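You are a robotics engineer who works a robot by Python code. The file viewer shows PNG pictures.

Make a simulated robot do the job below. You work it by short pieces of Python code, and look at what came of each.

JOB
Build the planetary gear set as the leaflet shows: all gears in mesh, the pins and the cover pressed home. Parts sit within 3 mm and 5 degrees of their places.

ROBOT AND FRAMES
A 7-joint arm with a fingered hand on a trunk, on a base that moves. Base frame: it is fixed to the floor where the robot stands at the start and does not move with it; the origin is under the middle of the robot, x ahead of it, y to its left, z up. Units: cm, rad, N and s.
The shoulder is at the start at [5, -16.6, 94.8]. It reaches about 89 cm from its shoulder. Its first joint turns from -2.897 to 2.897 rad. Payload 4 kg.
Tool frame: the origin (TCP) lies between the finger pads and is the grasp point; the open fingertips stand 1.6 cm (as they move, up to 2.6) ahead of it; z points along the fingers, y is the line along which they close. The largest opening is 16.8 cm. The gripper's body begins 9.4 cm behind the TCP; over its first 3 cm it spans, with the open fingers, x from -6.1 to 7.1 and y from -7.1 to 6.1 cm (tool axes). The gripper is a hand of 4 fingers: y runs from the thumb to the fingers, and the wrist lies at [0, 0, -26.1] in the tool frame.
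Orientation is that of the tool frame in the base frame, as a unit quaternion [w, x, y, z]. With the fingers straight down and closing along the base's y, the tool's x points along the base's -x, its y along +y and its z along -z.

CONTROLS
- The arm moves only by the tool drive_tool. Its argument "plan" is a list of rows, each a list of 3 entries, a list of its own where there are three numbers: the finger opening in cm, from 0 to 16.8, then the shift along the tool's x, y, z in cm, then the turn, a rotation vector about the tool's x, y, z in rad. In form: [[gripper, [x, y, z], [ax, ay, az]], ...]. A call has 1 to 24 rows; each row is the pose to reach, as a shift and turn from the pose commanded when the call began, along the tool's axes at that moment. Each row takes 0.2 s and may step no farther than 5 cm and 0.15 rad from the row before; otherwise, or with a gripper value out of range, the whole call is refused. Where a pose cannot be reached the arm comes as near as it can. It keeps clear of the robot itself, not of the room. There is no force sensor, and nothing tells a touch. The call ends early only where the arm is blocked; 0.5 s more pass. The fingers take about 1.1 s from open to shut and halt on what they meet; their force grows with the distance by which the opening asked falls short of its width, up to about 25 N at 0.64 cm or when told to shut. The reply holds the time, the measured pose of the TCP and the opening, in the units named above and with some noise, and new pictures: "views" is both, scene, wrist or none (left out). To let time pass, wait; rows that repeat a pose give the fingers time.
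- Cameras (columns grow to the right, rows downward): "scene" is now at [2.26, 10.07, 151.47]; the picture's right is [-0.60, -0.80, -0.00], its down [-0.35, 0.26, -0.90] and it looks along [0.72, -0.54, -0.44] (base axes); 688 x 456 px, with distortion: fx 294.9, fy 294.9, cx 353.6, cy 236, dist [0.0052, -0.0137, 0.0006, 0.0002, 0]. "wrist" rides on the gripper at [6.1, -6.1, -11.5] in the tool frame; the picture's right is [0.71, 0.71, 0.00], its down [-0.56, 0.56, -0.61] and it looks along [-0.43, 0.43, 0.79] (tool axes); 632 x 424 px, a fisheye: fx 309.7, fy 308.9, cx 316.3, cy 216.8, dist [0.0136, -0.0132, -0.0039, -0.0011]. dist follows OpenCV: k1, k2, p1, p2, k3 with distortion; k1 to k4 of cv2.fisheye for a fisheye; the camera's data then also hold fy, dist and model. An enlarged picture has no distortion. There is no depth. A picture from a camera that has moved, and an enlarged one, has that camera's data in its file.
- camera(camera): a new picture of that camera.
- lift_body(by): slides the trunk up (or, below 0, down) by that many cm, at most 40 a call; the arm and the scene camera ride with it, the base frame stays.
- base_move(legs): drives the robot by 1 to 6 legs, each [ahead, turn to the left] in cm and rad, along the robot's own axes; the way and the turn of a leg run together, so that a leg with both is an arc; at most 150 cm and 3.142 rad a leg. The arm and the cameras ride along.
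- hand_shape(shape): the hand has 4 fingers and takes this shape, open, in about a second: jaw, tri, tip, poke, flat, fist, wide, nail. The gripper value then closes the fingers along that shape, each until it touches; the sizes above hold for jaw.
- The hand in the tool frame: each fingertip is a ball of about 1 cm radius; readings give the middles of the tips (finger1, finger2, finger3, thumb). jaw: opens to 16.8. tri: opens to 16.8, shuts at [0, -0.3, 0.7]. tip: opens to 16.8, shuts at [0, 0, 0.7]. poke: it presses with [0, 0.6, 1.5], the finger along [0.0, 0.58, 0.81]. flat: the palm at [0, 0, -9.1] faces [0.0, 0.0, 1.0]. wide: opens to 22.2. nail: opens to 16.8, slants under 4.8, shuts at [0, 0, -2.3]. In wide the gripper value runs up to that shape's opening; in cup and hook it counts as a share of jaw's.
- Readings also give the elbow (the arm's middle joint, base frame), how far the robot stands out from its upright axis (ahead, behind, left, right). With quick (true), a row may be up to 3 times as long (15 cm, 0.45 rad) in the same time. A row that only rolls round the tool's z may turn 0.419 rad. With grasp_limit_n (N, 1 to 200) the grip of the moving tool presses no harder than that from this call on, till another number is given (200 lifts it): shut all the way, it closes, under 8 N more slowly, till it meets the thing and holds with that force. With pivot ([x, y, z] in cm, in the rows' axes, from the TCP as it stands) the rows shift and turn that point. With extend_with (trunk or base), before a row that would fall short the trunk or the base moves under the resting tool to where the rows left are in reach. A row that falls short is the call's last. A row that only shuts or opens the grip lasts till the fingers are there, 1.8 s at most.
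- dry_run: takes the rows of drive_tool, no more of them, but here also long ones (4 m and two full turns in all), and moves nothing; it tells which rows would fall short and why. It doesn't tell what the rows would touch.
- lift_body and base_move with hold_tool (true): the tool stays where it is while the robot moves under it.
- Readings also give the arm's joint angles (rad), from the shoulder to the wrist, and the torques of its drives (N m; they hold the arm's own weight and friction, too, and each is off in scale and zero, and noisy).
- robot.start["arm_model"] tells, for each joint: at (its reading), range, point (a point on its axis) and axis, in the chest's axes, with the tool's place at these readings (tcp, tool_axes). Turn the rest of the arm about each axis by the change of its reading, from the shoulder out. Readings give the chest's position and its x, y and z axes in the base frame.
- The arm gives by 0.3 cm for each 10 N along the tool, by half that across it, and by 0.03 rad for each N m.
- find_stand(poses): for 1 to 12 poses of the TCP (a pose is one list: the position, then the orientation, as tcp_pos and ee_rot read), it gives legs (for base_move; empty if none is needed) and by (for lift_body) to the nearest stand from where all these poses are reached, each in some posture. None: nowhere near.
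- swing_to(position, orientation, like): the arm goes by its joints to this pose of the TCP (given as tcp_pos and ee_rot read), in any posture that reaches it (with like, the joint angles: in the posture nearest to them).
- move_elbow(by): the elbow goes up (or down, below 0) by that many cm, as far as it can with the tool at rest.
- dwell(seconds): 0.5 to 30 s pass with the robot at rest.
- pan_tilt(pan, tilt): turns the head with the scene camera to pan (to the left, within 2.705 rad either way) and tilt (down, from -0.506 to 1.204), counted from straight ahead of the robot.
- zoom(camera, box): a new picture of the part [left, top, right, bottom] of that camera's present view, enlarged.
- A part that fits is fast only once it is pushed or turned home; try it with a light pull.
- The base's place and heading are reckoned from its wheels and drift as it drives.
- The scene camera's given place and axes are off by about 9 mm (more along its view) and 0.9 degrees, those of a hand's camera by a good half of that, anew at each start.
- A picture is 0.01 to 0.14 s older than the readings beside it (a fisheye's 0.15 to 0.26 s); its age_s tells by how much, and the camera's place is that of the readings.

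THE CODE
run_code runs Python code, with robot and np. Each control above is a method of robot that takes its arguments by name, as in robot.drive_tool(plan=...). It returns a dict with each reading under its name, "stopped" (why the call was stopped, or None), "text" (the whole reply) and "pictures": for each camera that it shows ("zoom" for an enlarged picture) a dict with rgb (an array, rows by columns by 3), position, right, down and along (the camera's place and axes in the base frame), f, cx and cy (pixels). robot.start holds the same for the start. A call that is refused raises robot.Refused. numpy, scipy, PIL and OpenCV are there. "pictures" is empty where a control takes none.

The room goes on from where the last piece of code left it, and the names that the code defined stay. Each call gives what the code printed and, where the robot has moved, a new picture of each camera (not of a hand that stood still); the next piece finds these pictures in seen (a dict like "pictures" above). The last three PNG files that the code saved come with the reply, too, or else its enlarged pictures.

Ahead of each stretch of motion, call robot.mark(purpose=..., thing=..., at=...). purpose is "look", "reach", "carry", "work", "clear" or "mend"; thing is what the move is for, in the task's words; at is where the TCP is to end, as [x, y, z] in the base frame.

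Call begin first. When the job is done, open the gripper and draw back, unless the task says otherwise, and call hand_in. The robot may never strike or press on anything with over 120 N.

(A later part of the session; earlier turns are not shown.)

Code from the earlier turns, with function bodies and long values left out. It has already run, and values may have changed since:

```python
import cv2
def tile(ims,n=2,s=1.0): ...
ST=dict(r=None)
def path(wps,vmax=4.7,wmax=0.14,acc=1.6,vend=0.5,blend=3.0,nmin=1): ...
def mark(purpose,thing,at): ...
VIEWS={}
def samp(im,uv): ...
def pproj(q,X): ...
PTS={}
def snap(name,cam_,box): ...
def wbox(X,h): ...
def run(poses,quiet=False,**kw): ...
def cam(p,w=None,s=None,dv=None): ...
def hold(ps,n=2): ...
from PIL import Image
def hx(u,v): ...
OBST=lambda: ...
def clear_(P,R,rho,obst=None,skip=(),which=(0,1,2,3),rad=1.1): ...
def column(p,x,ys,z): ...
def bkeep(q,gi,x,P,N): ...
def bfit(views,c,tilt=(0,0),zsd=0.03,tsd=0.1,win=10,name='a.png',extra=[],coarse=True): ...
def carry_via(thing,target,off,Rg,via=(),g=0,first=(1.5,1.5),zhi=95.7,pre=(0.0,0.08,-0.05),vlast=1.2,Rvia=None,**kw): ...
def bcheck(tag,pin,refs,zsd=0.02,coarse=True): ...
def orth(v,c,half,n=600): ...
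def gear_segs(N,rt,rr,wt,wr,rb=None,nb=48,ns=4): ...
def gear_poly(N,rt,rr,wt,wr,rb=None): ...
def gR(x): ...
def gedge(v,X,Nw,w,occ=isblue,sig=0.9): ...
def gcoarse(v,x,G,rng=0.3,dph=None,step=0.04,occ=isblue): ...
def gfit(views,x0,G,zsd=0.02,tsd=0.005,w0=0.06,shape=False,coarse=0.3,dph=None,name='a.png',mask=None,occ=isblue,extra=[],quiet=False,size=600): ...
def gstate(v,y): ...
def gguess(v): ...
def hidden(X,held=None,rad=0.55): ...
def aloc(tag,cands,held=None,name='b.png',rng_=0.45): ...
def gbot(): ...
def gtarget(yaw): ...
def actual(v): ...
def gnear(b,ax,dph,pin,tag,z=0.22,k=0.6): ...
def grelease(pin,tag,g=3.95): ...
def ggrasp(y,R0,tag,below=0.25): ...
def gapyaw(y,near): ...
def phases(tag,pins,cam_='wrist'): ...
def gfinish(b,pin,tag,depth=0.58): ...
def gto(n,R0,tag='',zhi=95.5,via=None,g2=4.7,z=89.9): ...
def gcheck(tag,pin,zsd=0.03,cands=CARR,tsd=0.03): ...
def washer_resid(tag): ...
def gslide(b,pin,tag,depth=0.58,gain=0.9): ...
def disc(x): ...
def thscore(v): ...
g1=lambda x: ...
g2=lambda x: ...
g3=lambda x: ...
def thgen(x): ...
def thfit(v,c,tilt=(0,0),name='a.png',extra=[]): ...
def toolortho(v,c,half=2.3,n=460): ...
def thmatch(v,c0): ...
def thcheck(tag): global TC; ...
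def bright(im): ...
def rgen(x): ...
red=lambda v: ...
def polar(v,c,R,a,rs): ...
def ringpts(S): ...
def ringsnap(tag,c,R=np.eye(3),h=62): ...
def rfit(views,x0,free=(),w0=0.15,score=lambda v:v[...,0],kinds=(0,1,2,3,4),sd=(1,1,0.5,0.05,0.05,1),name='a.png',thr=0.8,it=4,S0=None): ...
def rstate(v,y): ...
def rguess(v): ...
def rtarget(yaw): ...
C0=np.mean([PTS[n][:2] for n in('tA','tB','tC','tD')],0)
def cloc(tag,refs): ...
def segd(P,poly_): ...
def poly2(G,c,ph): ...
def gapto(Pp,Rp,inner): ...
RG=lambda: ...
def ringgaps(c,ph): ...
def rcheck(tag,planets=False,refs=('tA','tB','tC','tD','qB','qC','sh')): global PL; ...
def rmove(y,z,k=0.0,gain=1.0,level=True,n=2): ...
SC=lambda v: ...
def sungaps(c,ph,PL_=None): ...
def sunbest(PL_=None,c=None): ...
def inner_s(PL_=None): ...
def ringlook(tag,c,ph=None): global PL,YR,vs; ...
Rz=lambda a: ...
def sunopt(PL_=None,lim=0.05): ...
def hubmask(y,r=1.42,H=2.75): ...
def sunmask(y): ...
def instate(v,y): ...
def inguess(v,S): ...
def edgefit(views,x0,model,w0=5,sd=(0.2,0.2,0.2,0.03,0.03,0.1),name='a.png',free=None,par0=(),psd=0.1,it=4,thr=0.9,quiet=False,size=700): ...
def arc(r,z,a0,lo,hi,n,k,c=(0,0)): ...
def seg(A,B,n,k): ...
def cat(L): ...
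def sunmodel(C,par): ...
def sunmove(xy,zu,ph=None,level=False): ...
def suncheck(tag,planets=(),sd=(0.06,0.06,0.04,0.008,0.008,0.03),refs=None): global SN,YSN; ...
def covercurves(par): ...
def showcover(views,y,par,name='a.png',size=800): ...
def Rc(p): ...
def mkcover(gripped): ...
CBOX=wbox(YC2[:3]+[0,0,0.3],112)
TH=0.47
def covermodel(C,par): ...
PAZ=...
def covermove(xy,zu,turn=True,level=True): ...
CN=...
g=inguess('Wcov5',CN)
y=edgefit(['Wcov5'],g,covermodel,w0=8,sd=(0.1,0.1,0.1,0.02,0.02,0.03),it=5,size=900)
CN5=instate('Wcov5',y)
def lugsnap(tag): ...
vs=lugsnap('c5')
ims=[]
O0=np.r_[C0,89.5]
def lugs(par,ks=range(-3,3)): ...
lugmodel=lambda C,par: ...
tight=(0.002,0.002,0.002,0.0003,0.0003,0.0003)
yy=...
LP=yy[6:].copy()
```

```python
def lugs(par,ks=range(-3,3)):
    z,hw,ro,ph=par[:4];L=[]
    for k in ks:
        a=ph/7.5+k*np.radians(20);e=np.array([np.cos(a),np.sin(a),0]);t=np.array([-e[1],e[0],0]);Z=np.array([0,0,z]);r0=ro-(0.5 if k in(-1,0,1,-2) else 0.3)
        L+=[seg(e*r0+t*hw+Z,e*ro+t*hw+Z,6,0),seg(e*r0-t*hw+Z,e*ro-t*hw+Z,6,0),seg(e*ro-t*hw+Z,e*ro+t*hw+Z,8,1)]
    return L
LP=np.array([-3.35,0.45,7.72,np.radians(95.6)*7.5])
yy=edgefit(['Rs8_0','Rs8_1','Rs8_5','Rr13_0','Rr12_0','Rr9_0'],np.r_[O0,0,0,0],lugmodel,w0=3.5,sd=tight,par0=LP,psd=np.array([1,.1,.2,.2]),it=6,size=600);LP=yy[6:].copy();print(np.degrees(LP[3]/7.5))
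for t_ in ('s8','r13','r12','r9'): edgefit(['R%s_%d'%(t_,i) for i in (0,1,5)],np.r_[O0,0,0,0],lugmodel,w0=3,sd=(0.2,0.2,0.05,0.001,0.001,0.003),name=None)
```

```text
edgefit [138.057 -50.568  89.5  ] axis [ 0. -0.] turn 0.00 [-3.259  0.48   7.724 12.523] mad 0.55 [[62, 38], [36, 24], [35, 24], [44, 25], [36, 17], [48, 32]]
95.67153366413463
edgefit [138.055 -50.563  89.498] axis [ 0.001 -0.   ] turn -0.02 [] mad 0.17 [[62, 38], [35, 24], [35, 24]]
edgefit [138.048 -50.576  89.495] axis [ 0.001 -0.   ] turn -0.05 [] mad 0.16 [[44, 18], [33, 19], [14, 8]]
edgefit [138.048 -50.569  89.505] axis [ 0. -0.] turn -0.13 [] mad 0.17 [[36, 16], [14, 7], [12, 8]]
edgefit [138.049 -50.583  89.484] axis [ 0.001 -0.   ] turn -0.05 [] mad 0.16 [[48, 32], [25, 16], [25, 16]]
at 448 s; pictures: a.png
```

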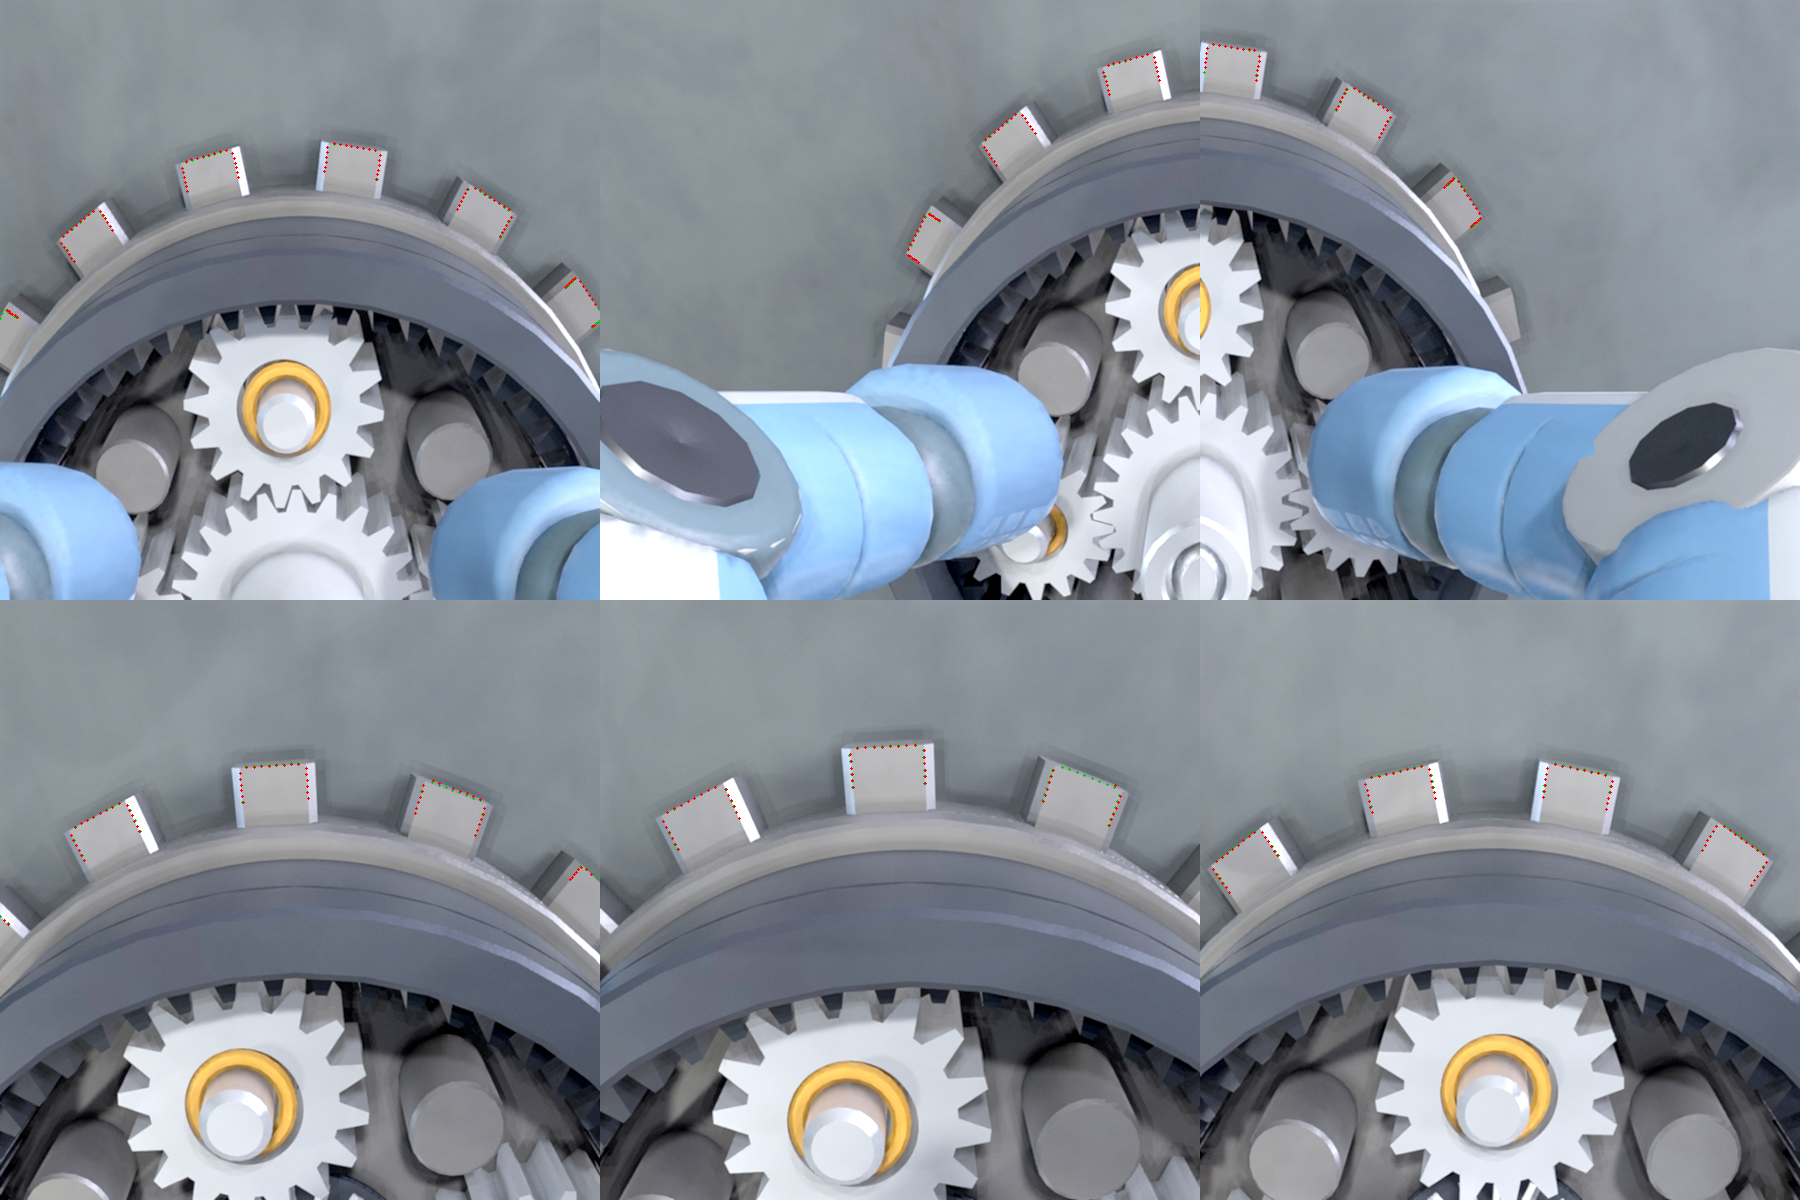

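```python
def lugscore(vs,y):
    R=gR(y);tot=0
    for v in vs:
        p=VIEWS[v];q=cam(p)
        if 'gm' not in p:
            b=cv2.GaussianBlur(p['rgb'].astype(np.float32).mean(2),(0,0),1.5);p['gm']=np.sqrt(np.minimum(np.hypot(*np.gradient(b)),6))[...,None].repeat(3,2)
        X=lugmodel(None,())[0];uv=pproj(q,y[:3]+X@R.T);ok=(uv>2).all(1)&(uv<629).all(1);tot+=samp(p['gm'],uv[ok])[:,0].sum()
    return tot
def covercheck(tag,new=True,hold_=True,size=900):
    global CN,REL,YK
    v='Wcov'+tag
    if new: snap(v,'wrist',CBOX);vs=lugsnap('c'+tag)
    else: vs=['Lc%s_%d'%(tag,i) for i in range(3)]
    G_=[(dx,dy) for dx in np.arange(-0.3,0.31,0.03) for dy in np.arange(-0.3,0.31,0.03)];sc=[lugscore(vs,np.r_[O0+[dx,dy,0],0,0,0]) for dx,dy in G_];dx,dy=G_[int(np.argmax(sc))]
    k=edgefit(vs,np.r_[O0+[dx,dy,0],0,0,0],lugmodel,w0=3,sd=(0.2,0.2,0.15,0.0015,0.0015,0.003),it=5,name='b.png',size=600);YK=k
    y=edgefit([v],inguess(v,CN),covermodel,w0=8,sd=(0.1,0.1,0.1,0.02,0.02,0.03),it=5,size=size)
    old=CN['c'];CN=instate(v,y);Rk=gR(k);q=cam(VIEWS[v]);T=lambda X:O0+Rk.T@(X-k[:3])
    tp=T(q['TP']);ST['aR']=Rk.T@q['TR'];ST['diff']=tp-ST['cp'];ST['cp']=tp.copy();Rr=Rk.T@gR(y);u=T(y[:3])-Rr[:,2]*TH;REL=(u,Rr)
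    print('  tcp',tp.round(3),'diff to cmd',ST['diff'].round(3),'slip',(CN['c']-old).round(3))
    print('  cover underside rel C0',(u[:2]-C0).round(3),'z %.3f'%u[2],'axis',Rr[:2,2].round(4),'turn err %.2f deg'%np.degrees(np.arctan2(Rr[1,0],Rr[0,0])-PAZ))
    print('  holes off pins',[(u[:2]+(Rr@[4*np.cos(a),4*np.sin(a),0])[:2]-PTS[n][:2]).round(3).tolist() for n,a in (('tA',0),('tB',-np.pi/2),('tC',np.pi),('tD',np.pi/2))])
CN=CN5;covercheck('5',new=False)
```

```text
edgefit [138.189 -50.606  89.465] axis [ 0.001 -0.001] turn 0.02 [] mad 0.21 [[40, 28], [36, 24], [36, 24]]
edgefit [138.193 -50.593  93.161] axis [0.003 0.006] turn 85.80 [] mad 0.39 [[18, 32, 29, 30, 35, 24]]
  tcp [138.121 -50.173  95.091] diff to cmd [0.016 0.031 0.081] slip [-0.     0.     0.001]
  cover underside rel C0 [0.001 0.013] z 92.725 axis [0.002 0.006] turn err 0.16 deg
  holes off pins [[-0.002, 0.028], [-0.01, 0.02], [0.016, 0.008], [0.002, -0.005]]
at 448 s; pictures: b.png, a.png
```

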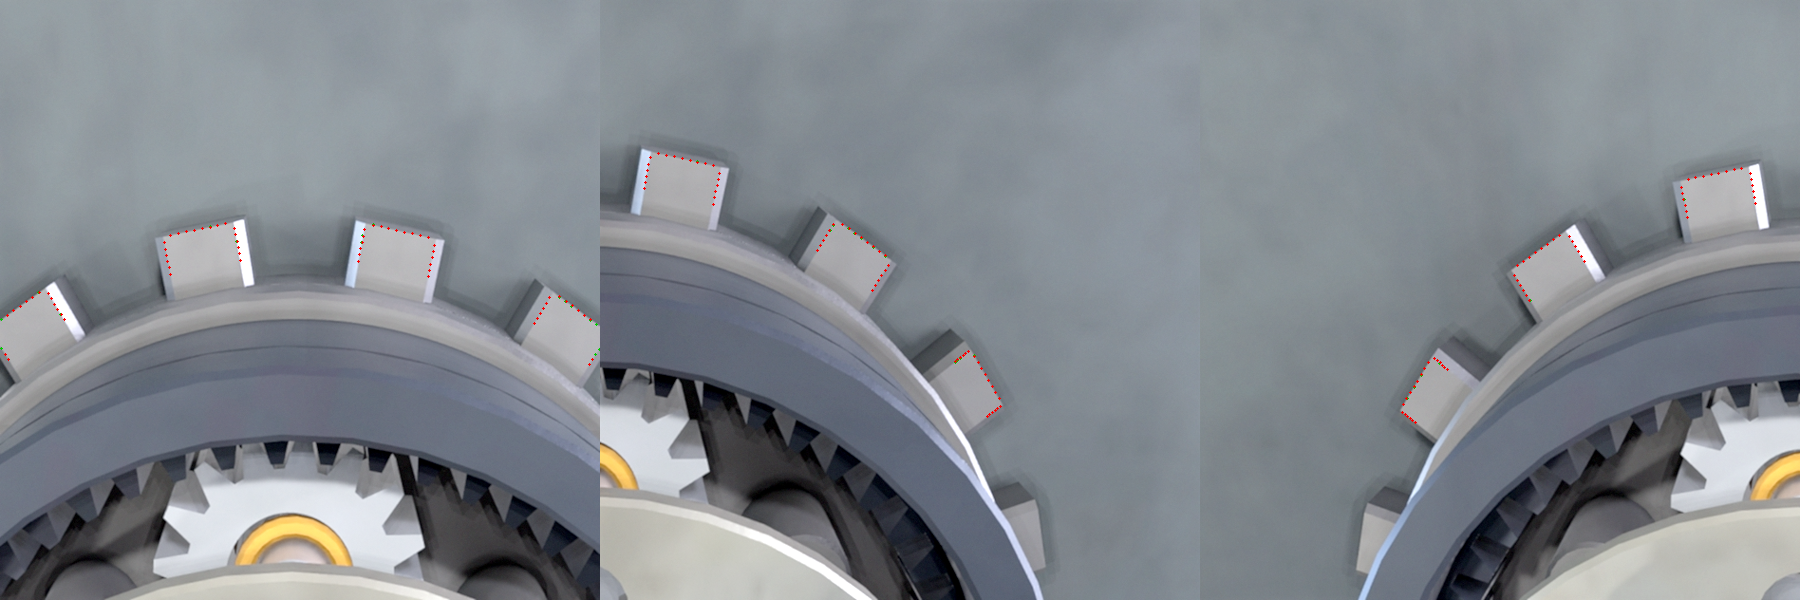

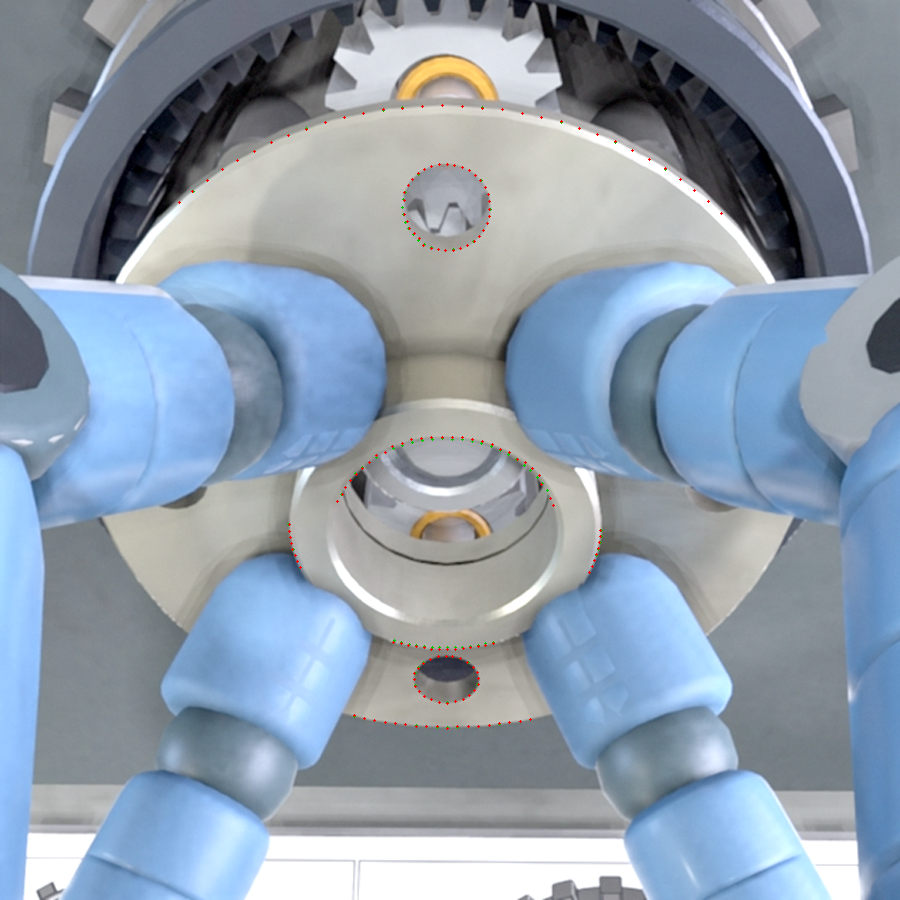

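```python
t,R_=covermove(C0+[-0.02,0.02],92.3);print(t-ST['cp'])
r=run(hold(path([(t,R_,0,0.3)],nmin=2),2));covercheck('6')
```

```text
[-0.024 -0.004 -0.424]
t 449.8 tcp [137.94 -50.42  94.79] err [-0.16 -0.24  0.12] rot err [0.    0.01  0.009] tilt [-0.01  -0.002] yaw 0.715 grip 3.71 rows 4 tq [0.48, -0.62, -12.63, -10.01, 0.03, -0.08, 0.15]
edgefit [138.069 -50.623  89.482] axis [ 0.001 -0.001] turn -0.04 [] mad 0.21 [[41, 27], [36, 24], [36, 24]]
edgefit [137.971 -50.712  92.814] axis [0.009 0.015] turn 85.74 [] mad 0.41 [[18, 32, 28, 30, 35, 24]]
  tcp [138.026 -50.265  94.741] diff to cmd [-0.071 -0.088  0.074] slip [-0.011  0.     0.013]
  cover underside rel C0 [-0.105 -0.093] z 92.363 axis [0.008 0.016] turn err 0.16 deg
  holes off pins [[-0.109, -0.079], [-0.116, -0.087], [-0.089, -0.097], [-0.104, -0.111]]
at 450 s; pictures: scene, wrist, b.png, a.png
```

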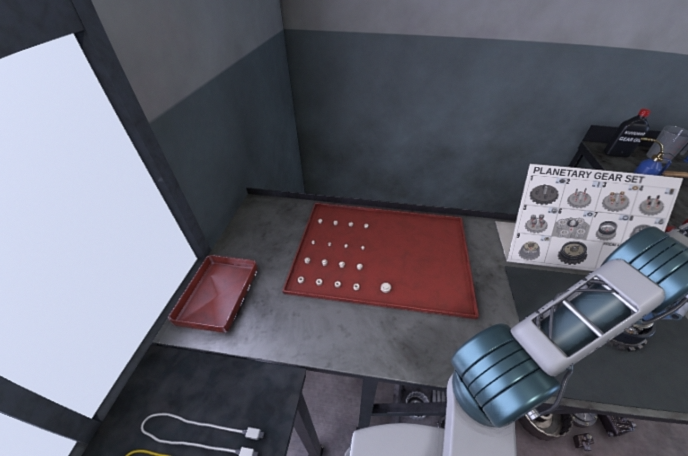

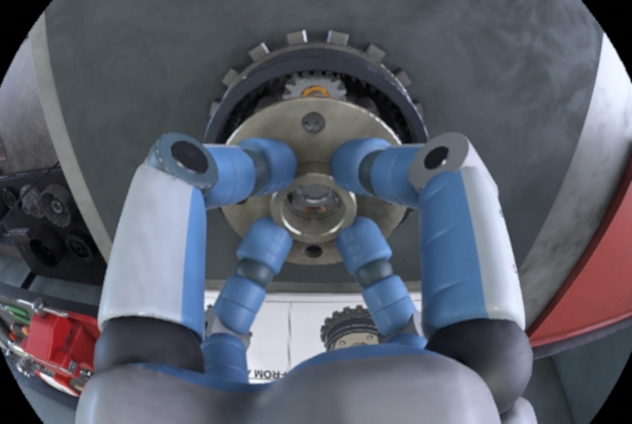

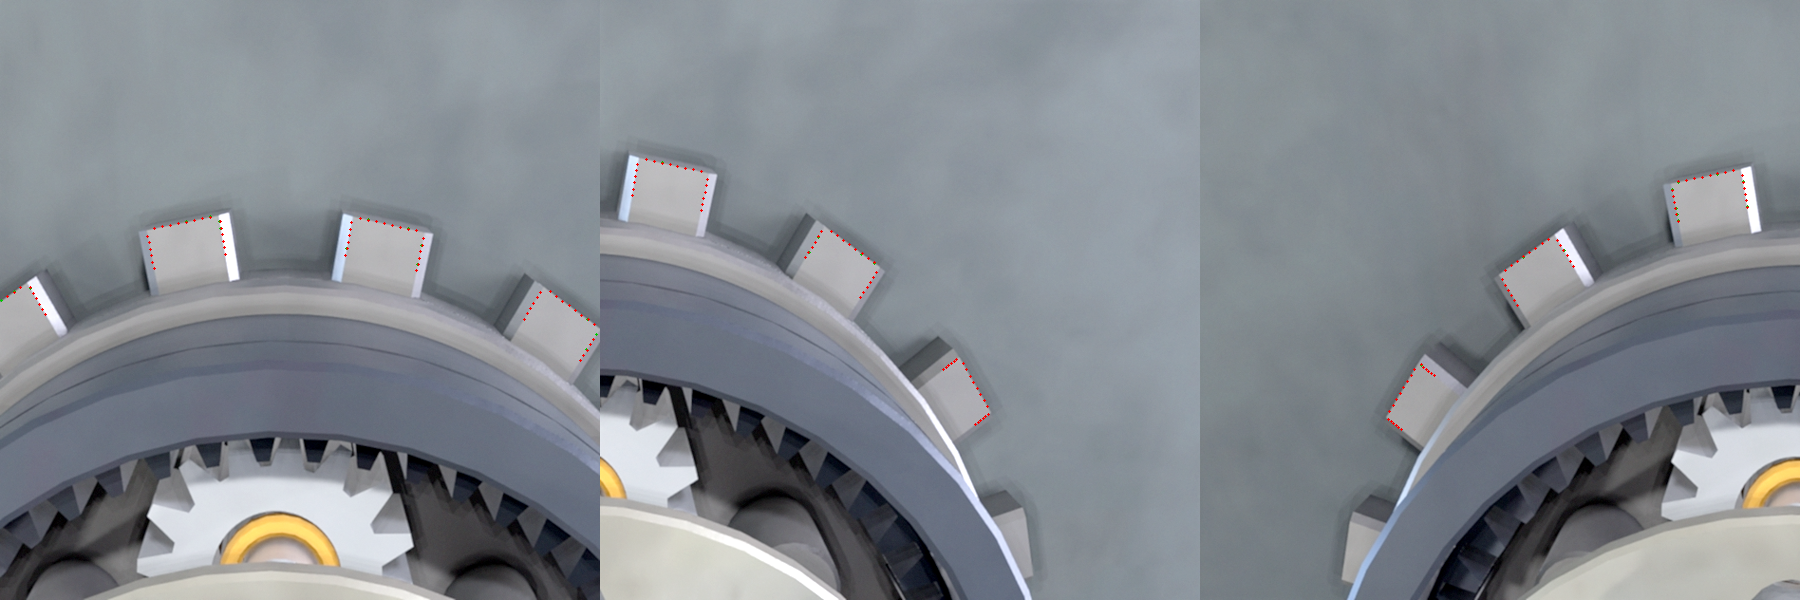

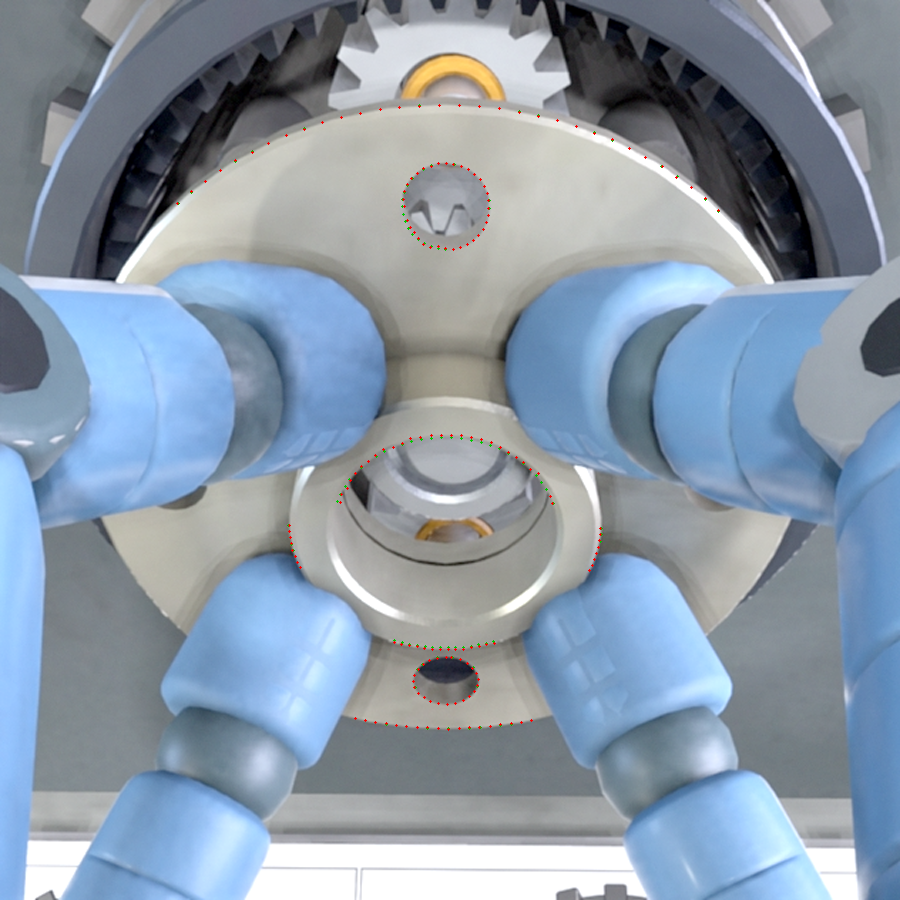

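```python
t,R_=covermove(C0+[-0.035,0.005],92.33);print(t-ST['cp'])
ps=[(t+[0,0,-dz],R_,0) for dz in (0,0.05,0.18,0.36,0.55)]
r=run(hold(ps,2));print(ST['tips']);covercheck('7')
```

```text
[ 0.053  0.064 -0.027]
t 451.7 tcp [138.12 -50.22  94.14] err [ 0.04 -0.02 -0.02] rot err [-0.     0.009 -0.001] tilt [-0.002  0.012] yaw 0.702 grip 3.72 rows 7 tq [0.73, -0.66, -12.61, -10.03, 0.09, -0.04, 0.15]
[[ 2.52  0.04  0.59]
 [-0.03  3.05  0.47]
 [-2.95 -0.01  0.59]
 [-0.03 -2.51  0.62]]
edgefit [138.147 -50.549  89.456] axis [0.002 0.   ] turn -0.08 [] mad 0.14 [[36, 26], [36, 24], [36, 24]]
edgefit [138.104 -50.501  92.249] axis [-0.003  0.004] turn 85.09 [] mad 0.41 [[18, 32, 29, 30, 36, 24]]
  tcp [138.063 -50.163  94.202] diff to cmd [-0.017  0.037  0.038] slip [ 0.001  0.002 -0.005]
  cover underside rel C0 [-0.047  0.045] z 91.823 axis [-0.004  0.004] turn err -0.44 deg
  holes off pins [[-0.009, 0.057], [-0.062, 0.011], [-0.074, 0.044], [-0.043, 0.07]]
at 452 s; pictures: scene, wrist, b.png, a.png
```

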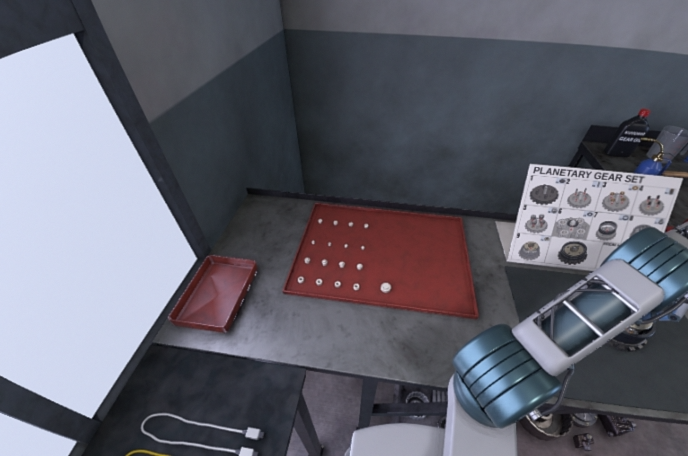

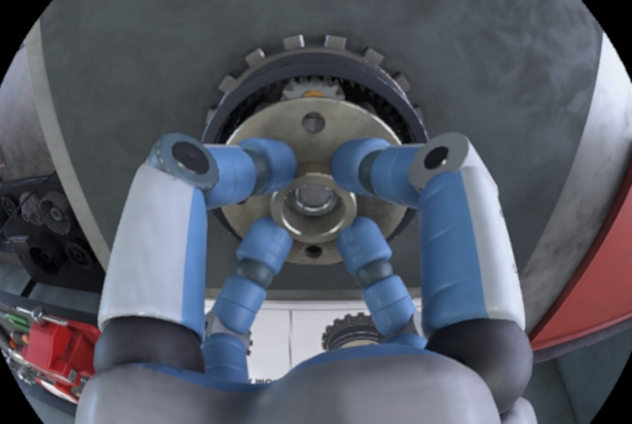

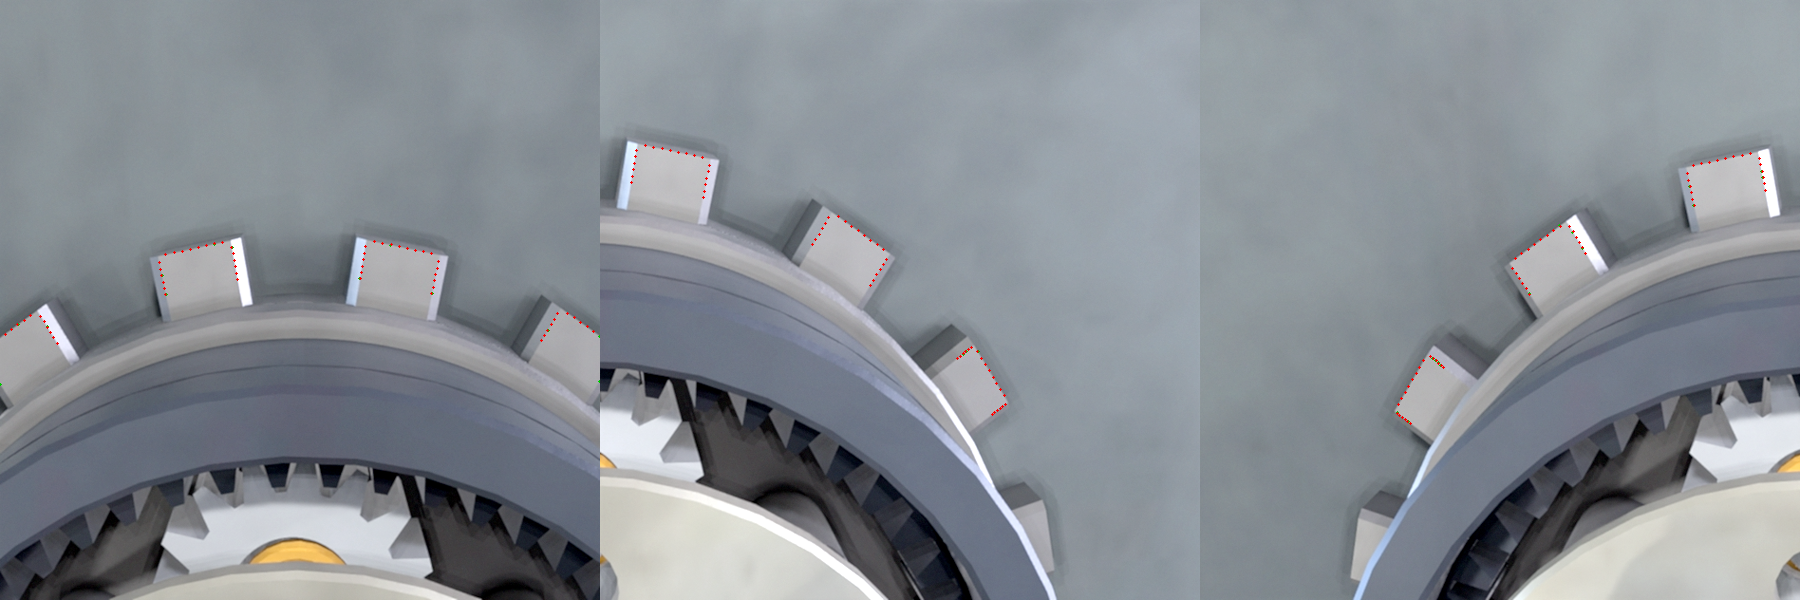

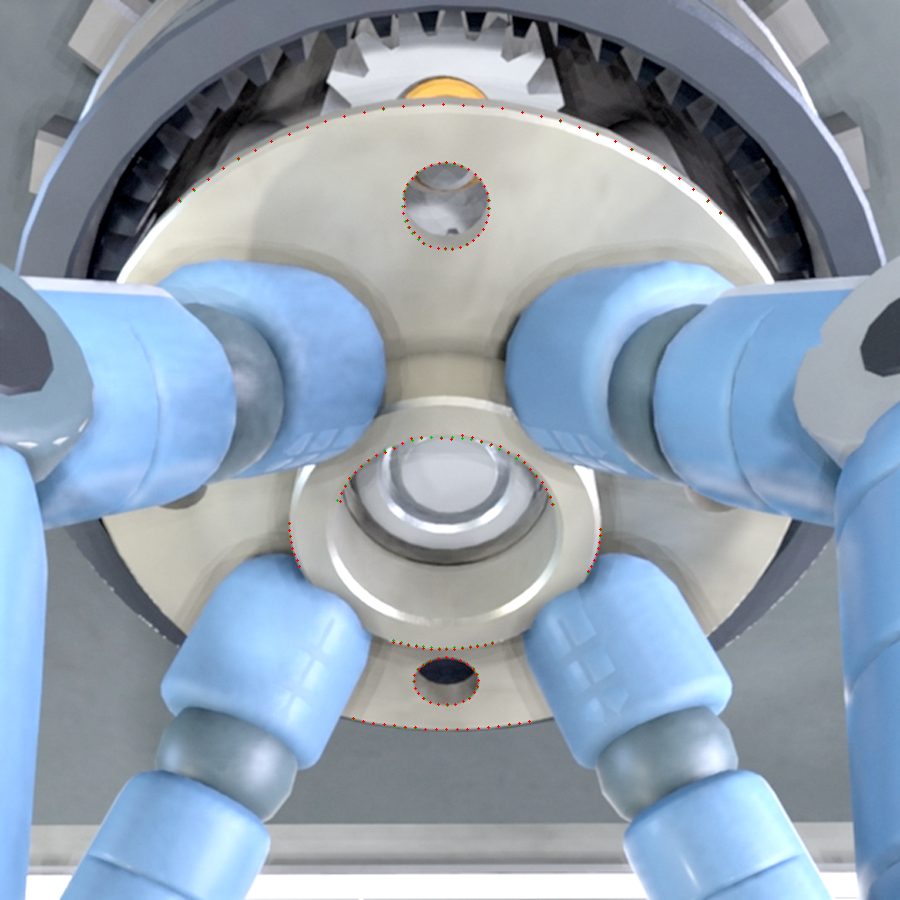

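```python
t,R_=covermove(C0+[-0.01,0.01],90.42,level=False);print(t-ST['cp'])
r=run(hold(path([(t+[0,0,0.8],R_,0,0.45),(t,R_,0,0.45)],vend=0.2),2));print(ST['tips']);covercheck('8')
```

```text
[ 0.034 -0.035 -1.403]
t 453.5 tcp [138.09 -50.41  92.75] err [-0.01 -0.21 -0.05] rot err [-0.001  0.009  0.001] tilt [-0.002  0.012] yaw 0.711 grip 3.75 rows 6 tq [0.56, -0.58, -12.77, -9.96, 0.0, -0.02, 0.15]
[[ 2.43 -0.12  0.63]
 [-0.03  3.05  0.47]
 [-2.95 -0.01  0.59]
 [-0.03 -2.51  0.62]]
edgefit [138.062 -50.543  89.488] axis [0.003 0.   ] turn -0.10 [] mad 0.16 [[36, 19], [36, 24], [36, 24]]
edgefit [138.024 -50.686  90.848] axis [-0.012  0.009] turn 85.61 [] mad 0.40 [[18, 31, 28, 30, 34, 24]]
  tcp [138.065 -50.346  92.751] diff to cmd [-0.032 -0.148 -0.048] slip [-0.006  0.005 -0.019]
  cover underside rel C0 [-0.036 -0.148] z 90.390 axis [-0.015  0.009] turn err 0.09 deg
  holes off pins [[-0.035, -0.133], [-0.048, -0.145], [-0.025, -0.152], [-0.034, -0.161]]
at 453 s; pictures: scene, wrist, b.png, a.png
```

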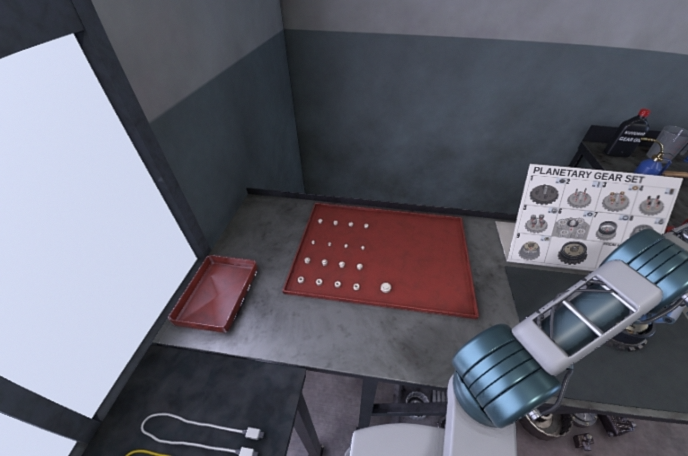

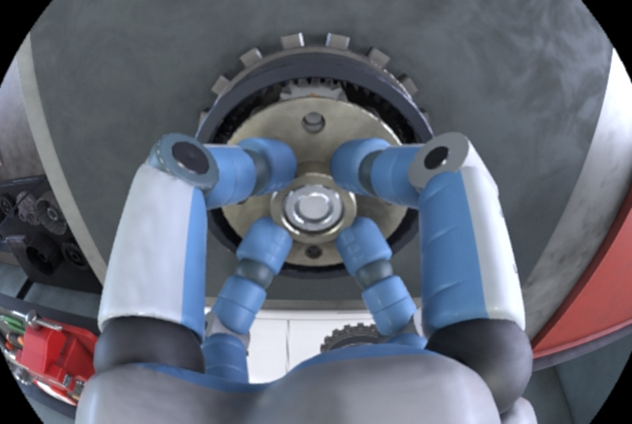

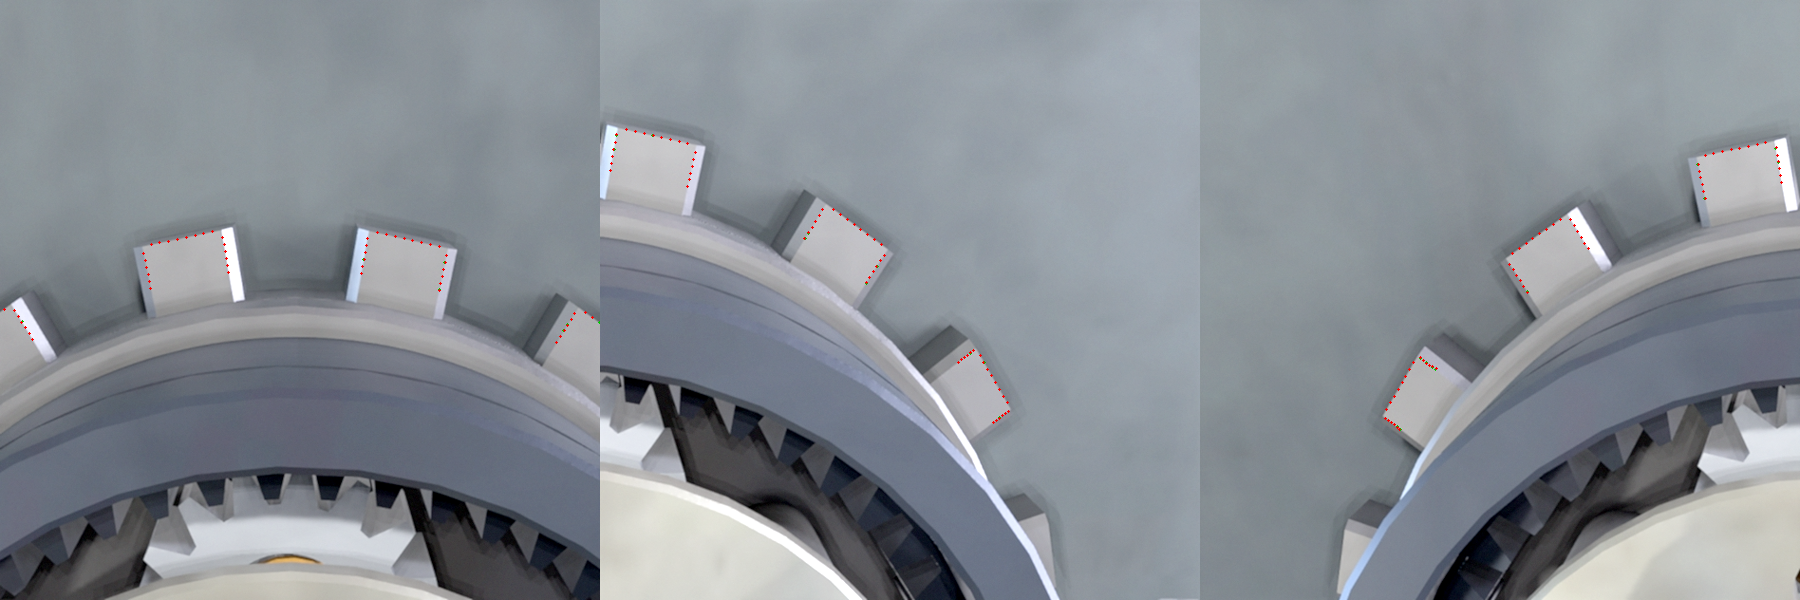

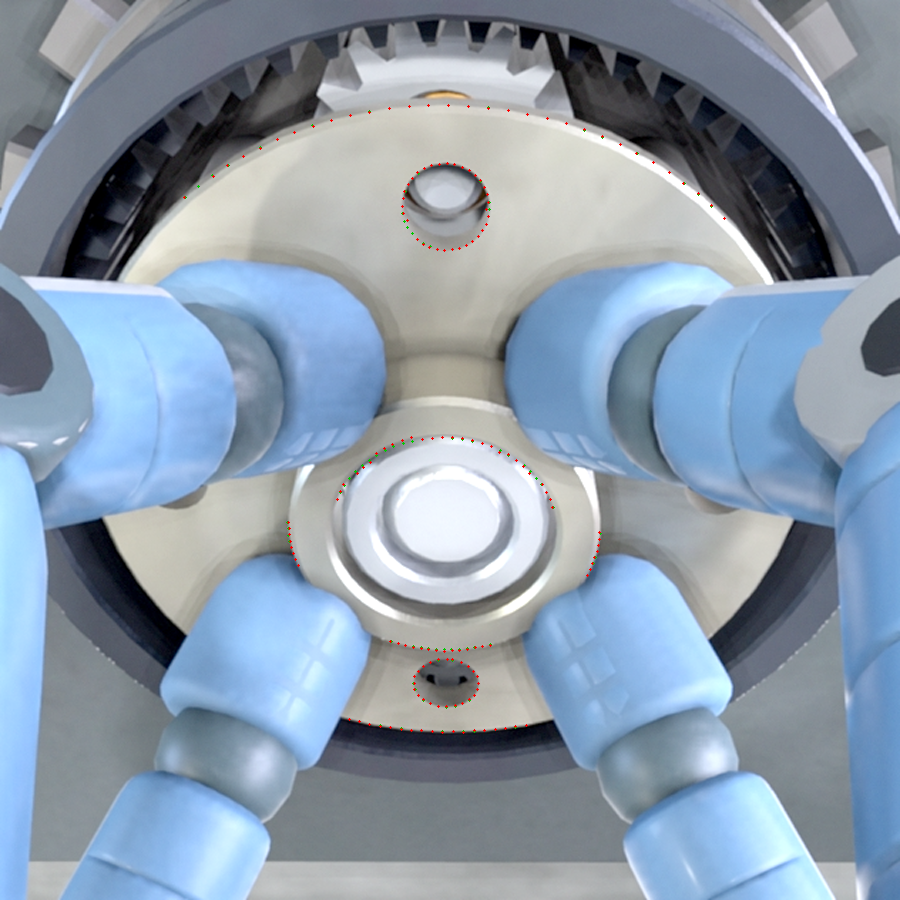

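```python
t,R_=covermove(C0+[-0.005,-0.02],90.31,turn=False);print(t-ST['cp'])
r=run(hold(path([(t,R_,0,0.2)],nmin=2),2));print(ST['tips']);covercheck('9')
```

```text
[ 0.068  0.112 -0.079]
t 455.0 tcp [138.1  -50.36  92.68] err [-0.03 -0.13  0.01] rot err [0.001 0.007 0.001] tilt [-0.016  0.02 ] yaw 0.711 grip 3.76 rows 5 tq [0.57, -0.65, -12.69, -9.85, 0.16, -0.1, 0.14]
[[ 2.43 -0.12  0.63]
 [-0.03  3.05  0.47]
 [-2.95 -0.01  0.59]
 [-0.03 -2.51  0.62]]
edgefit [138.076 -50.611  89.478] axis [ 0.002 -0.001] turn -0.07 [] mad 0.21 [[36, 19], [36, 24], [36, 24]]
edgefit [138.023 -50.638  90.688] axis [0.002 0.005] turn 85.63 [] mad 0.38 [[18, 30, 27, 30, 31, 24]]
  tcp [138.081 -50.228  92.637] diff to cmd [-0.051  0.006 -0.035] slip [-0.01   0.01   0.034]
  cover underside rel C0 [-0.055 -0.028] z 90.240 axis [-0.001  0.006] turn err 0.08 deg
  holes off pins [[-0.054, -0.013], [-0.067, -0.026], [-0.046, -0.032], [-0.055, -0.04]]
at 455 s; pictures: scene, wrist, b.png, a.png
```

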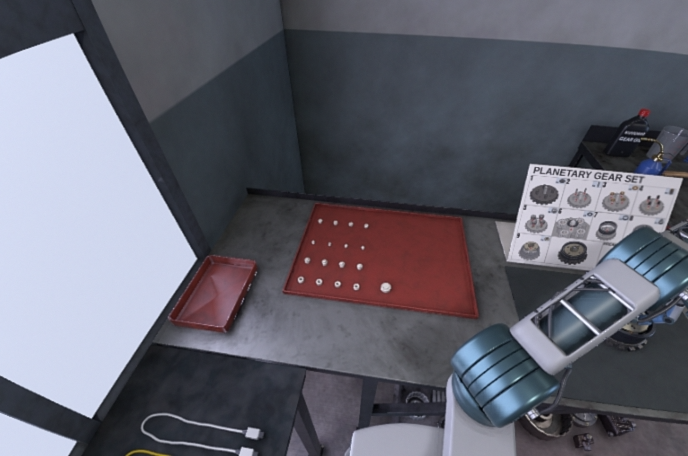

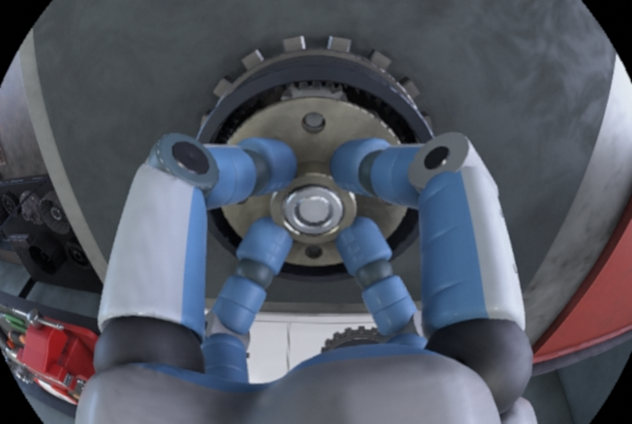

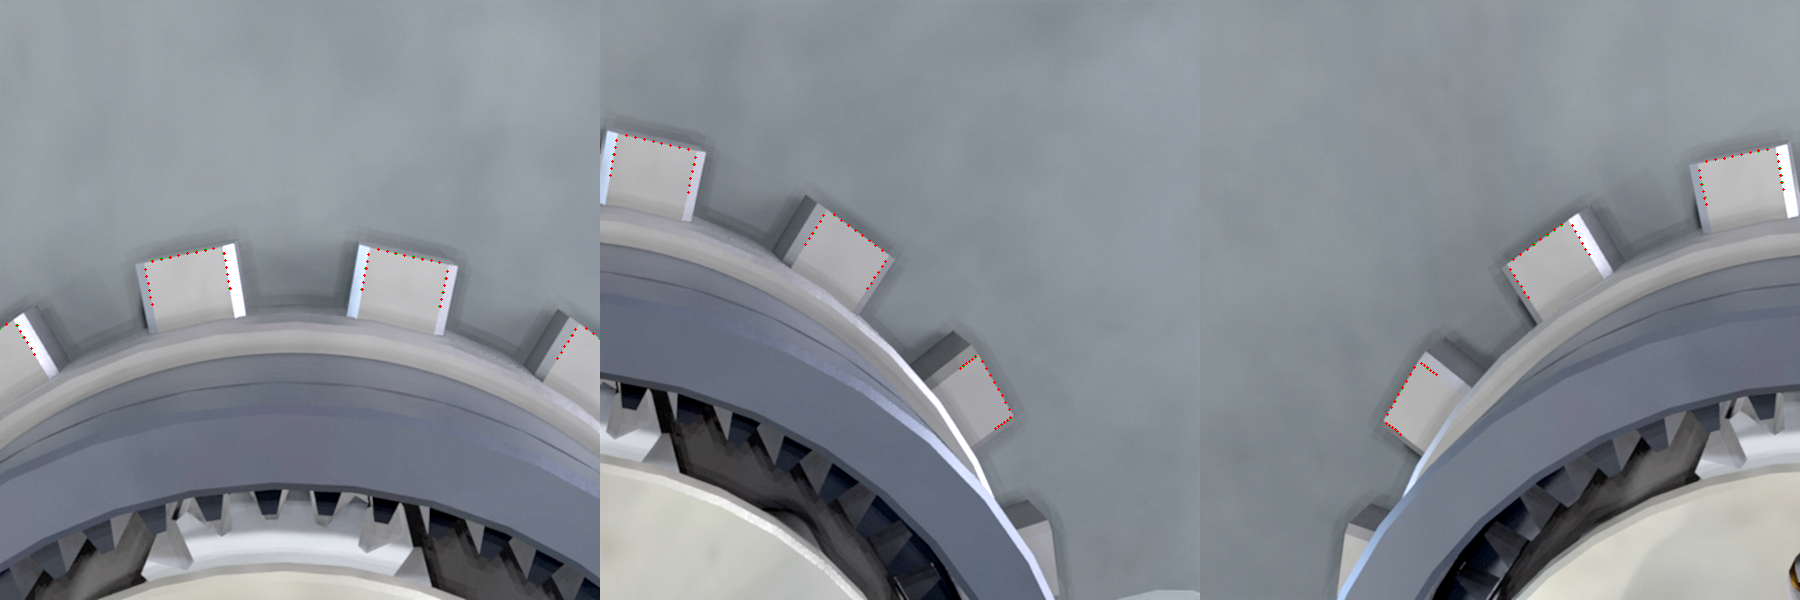

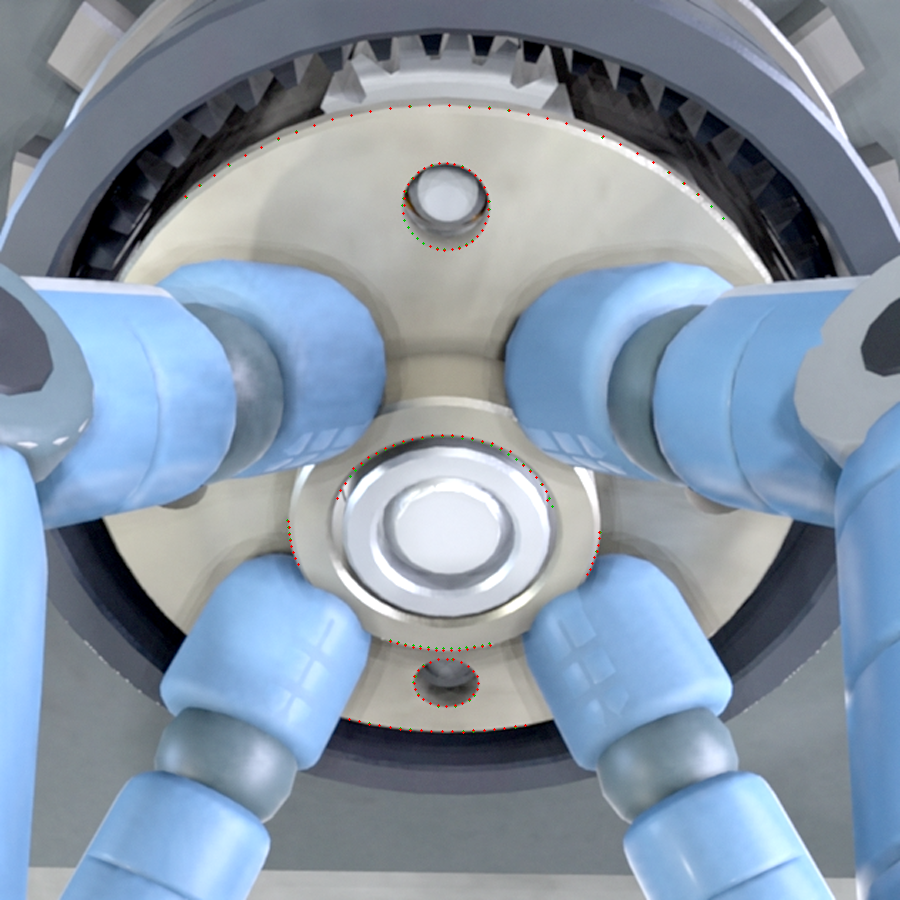

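```python
p0=ST['cp'].copy();mark('work','cover',p0+[0.05,0.03,-0.75])
ps=[(p0+[0.05,0.03,-dz],ST['cR'],0) for dz in (0.02,0.1,0.22,0.36,0.5)]
r=run(hold(ps,2));print(ST['tips']);covercheck('10')
```

```text
t 457.0 tcp [138.06 -50.25  92.14] err [-0.07 -0.05  0.  ] rot err [0.001 0.007 0.001] tilt [-0.016  0.02 ] yaw 0.711 grip 3.75 rows 7 tq [1.12, 0.05, -12.6, -9.9, 0.29, -0.08, 0.17]
[[ 2.43 -0.12  0.63]
 [-0.03  3.05  0.47]
 [-2.95 -0.01  0.59]
 [-0.03 -2.51  0.62]]
edgefit [138.059 -50.677  89.492] axis [ 0.002 -0.   ] turn -0.02 [] mad 0.16 [[35, 17], [30, 24], [35, 24]]
edgefit [138.061 -50.5    90.327] axis [ 0.01  -0.002] turn 85.69 [] mad 0.85 [[18, 29, 30, 20, 18, 18]]
  tcp [138.114 -50.131  92.127] diff to cmd [-0.017  0.067 -0.011] slip [ 0.086 -0.064 -0.134]
  cover underside rel C0 [-0.003  0.178] z 89.865 axis [ 0.009 -0.002] turn err 0.09 deg
  holes off pins [[-0.003, 0.193], [-0.015, 0.18], [0.007, 0.174], [-0.003, 0.165]]
at 457 s; pictures: scene, wrist, b.png, a.png
```

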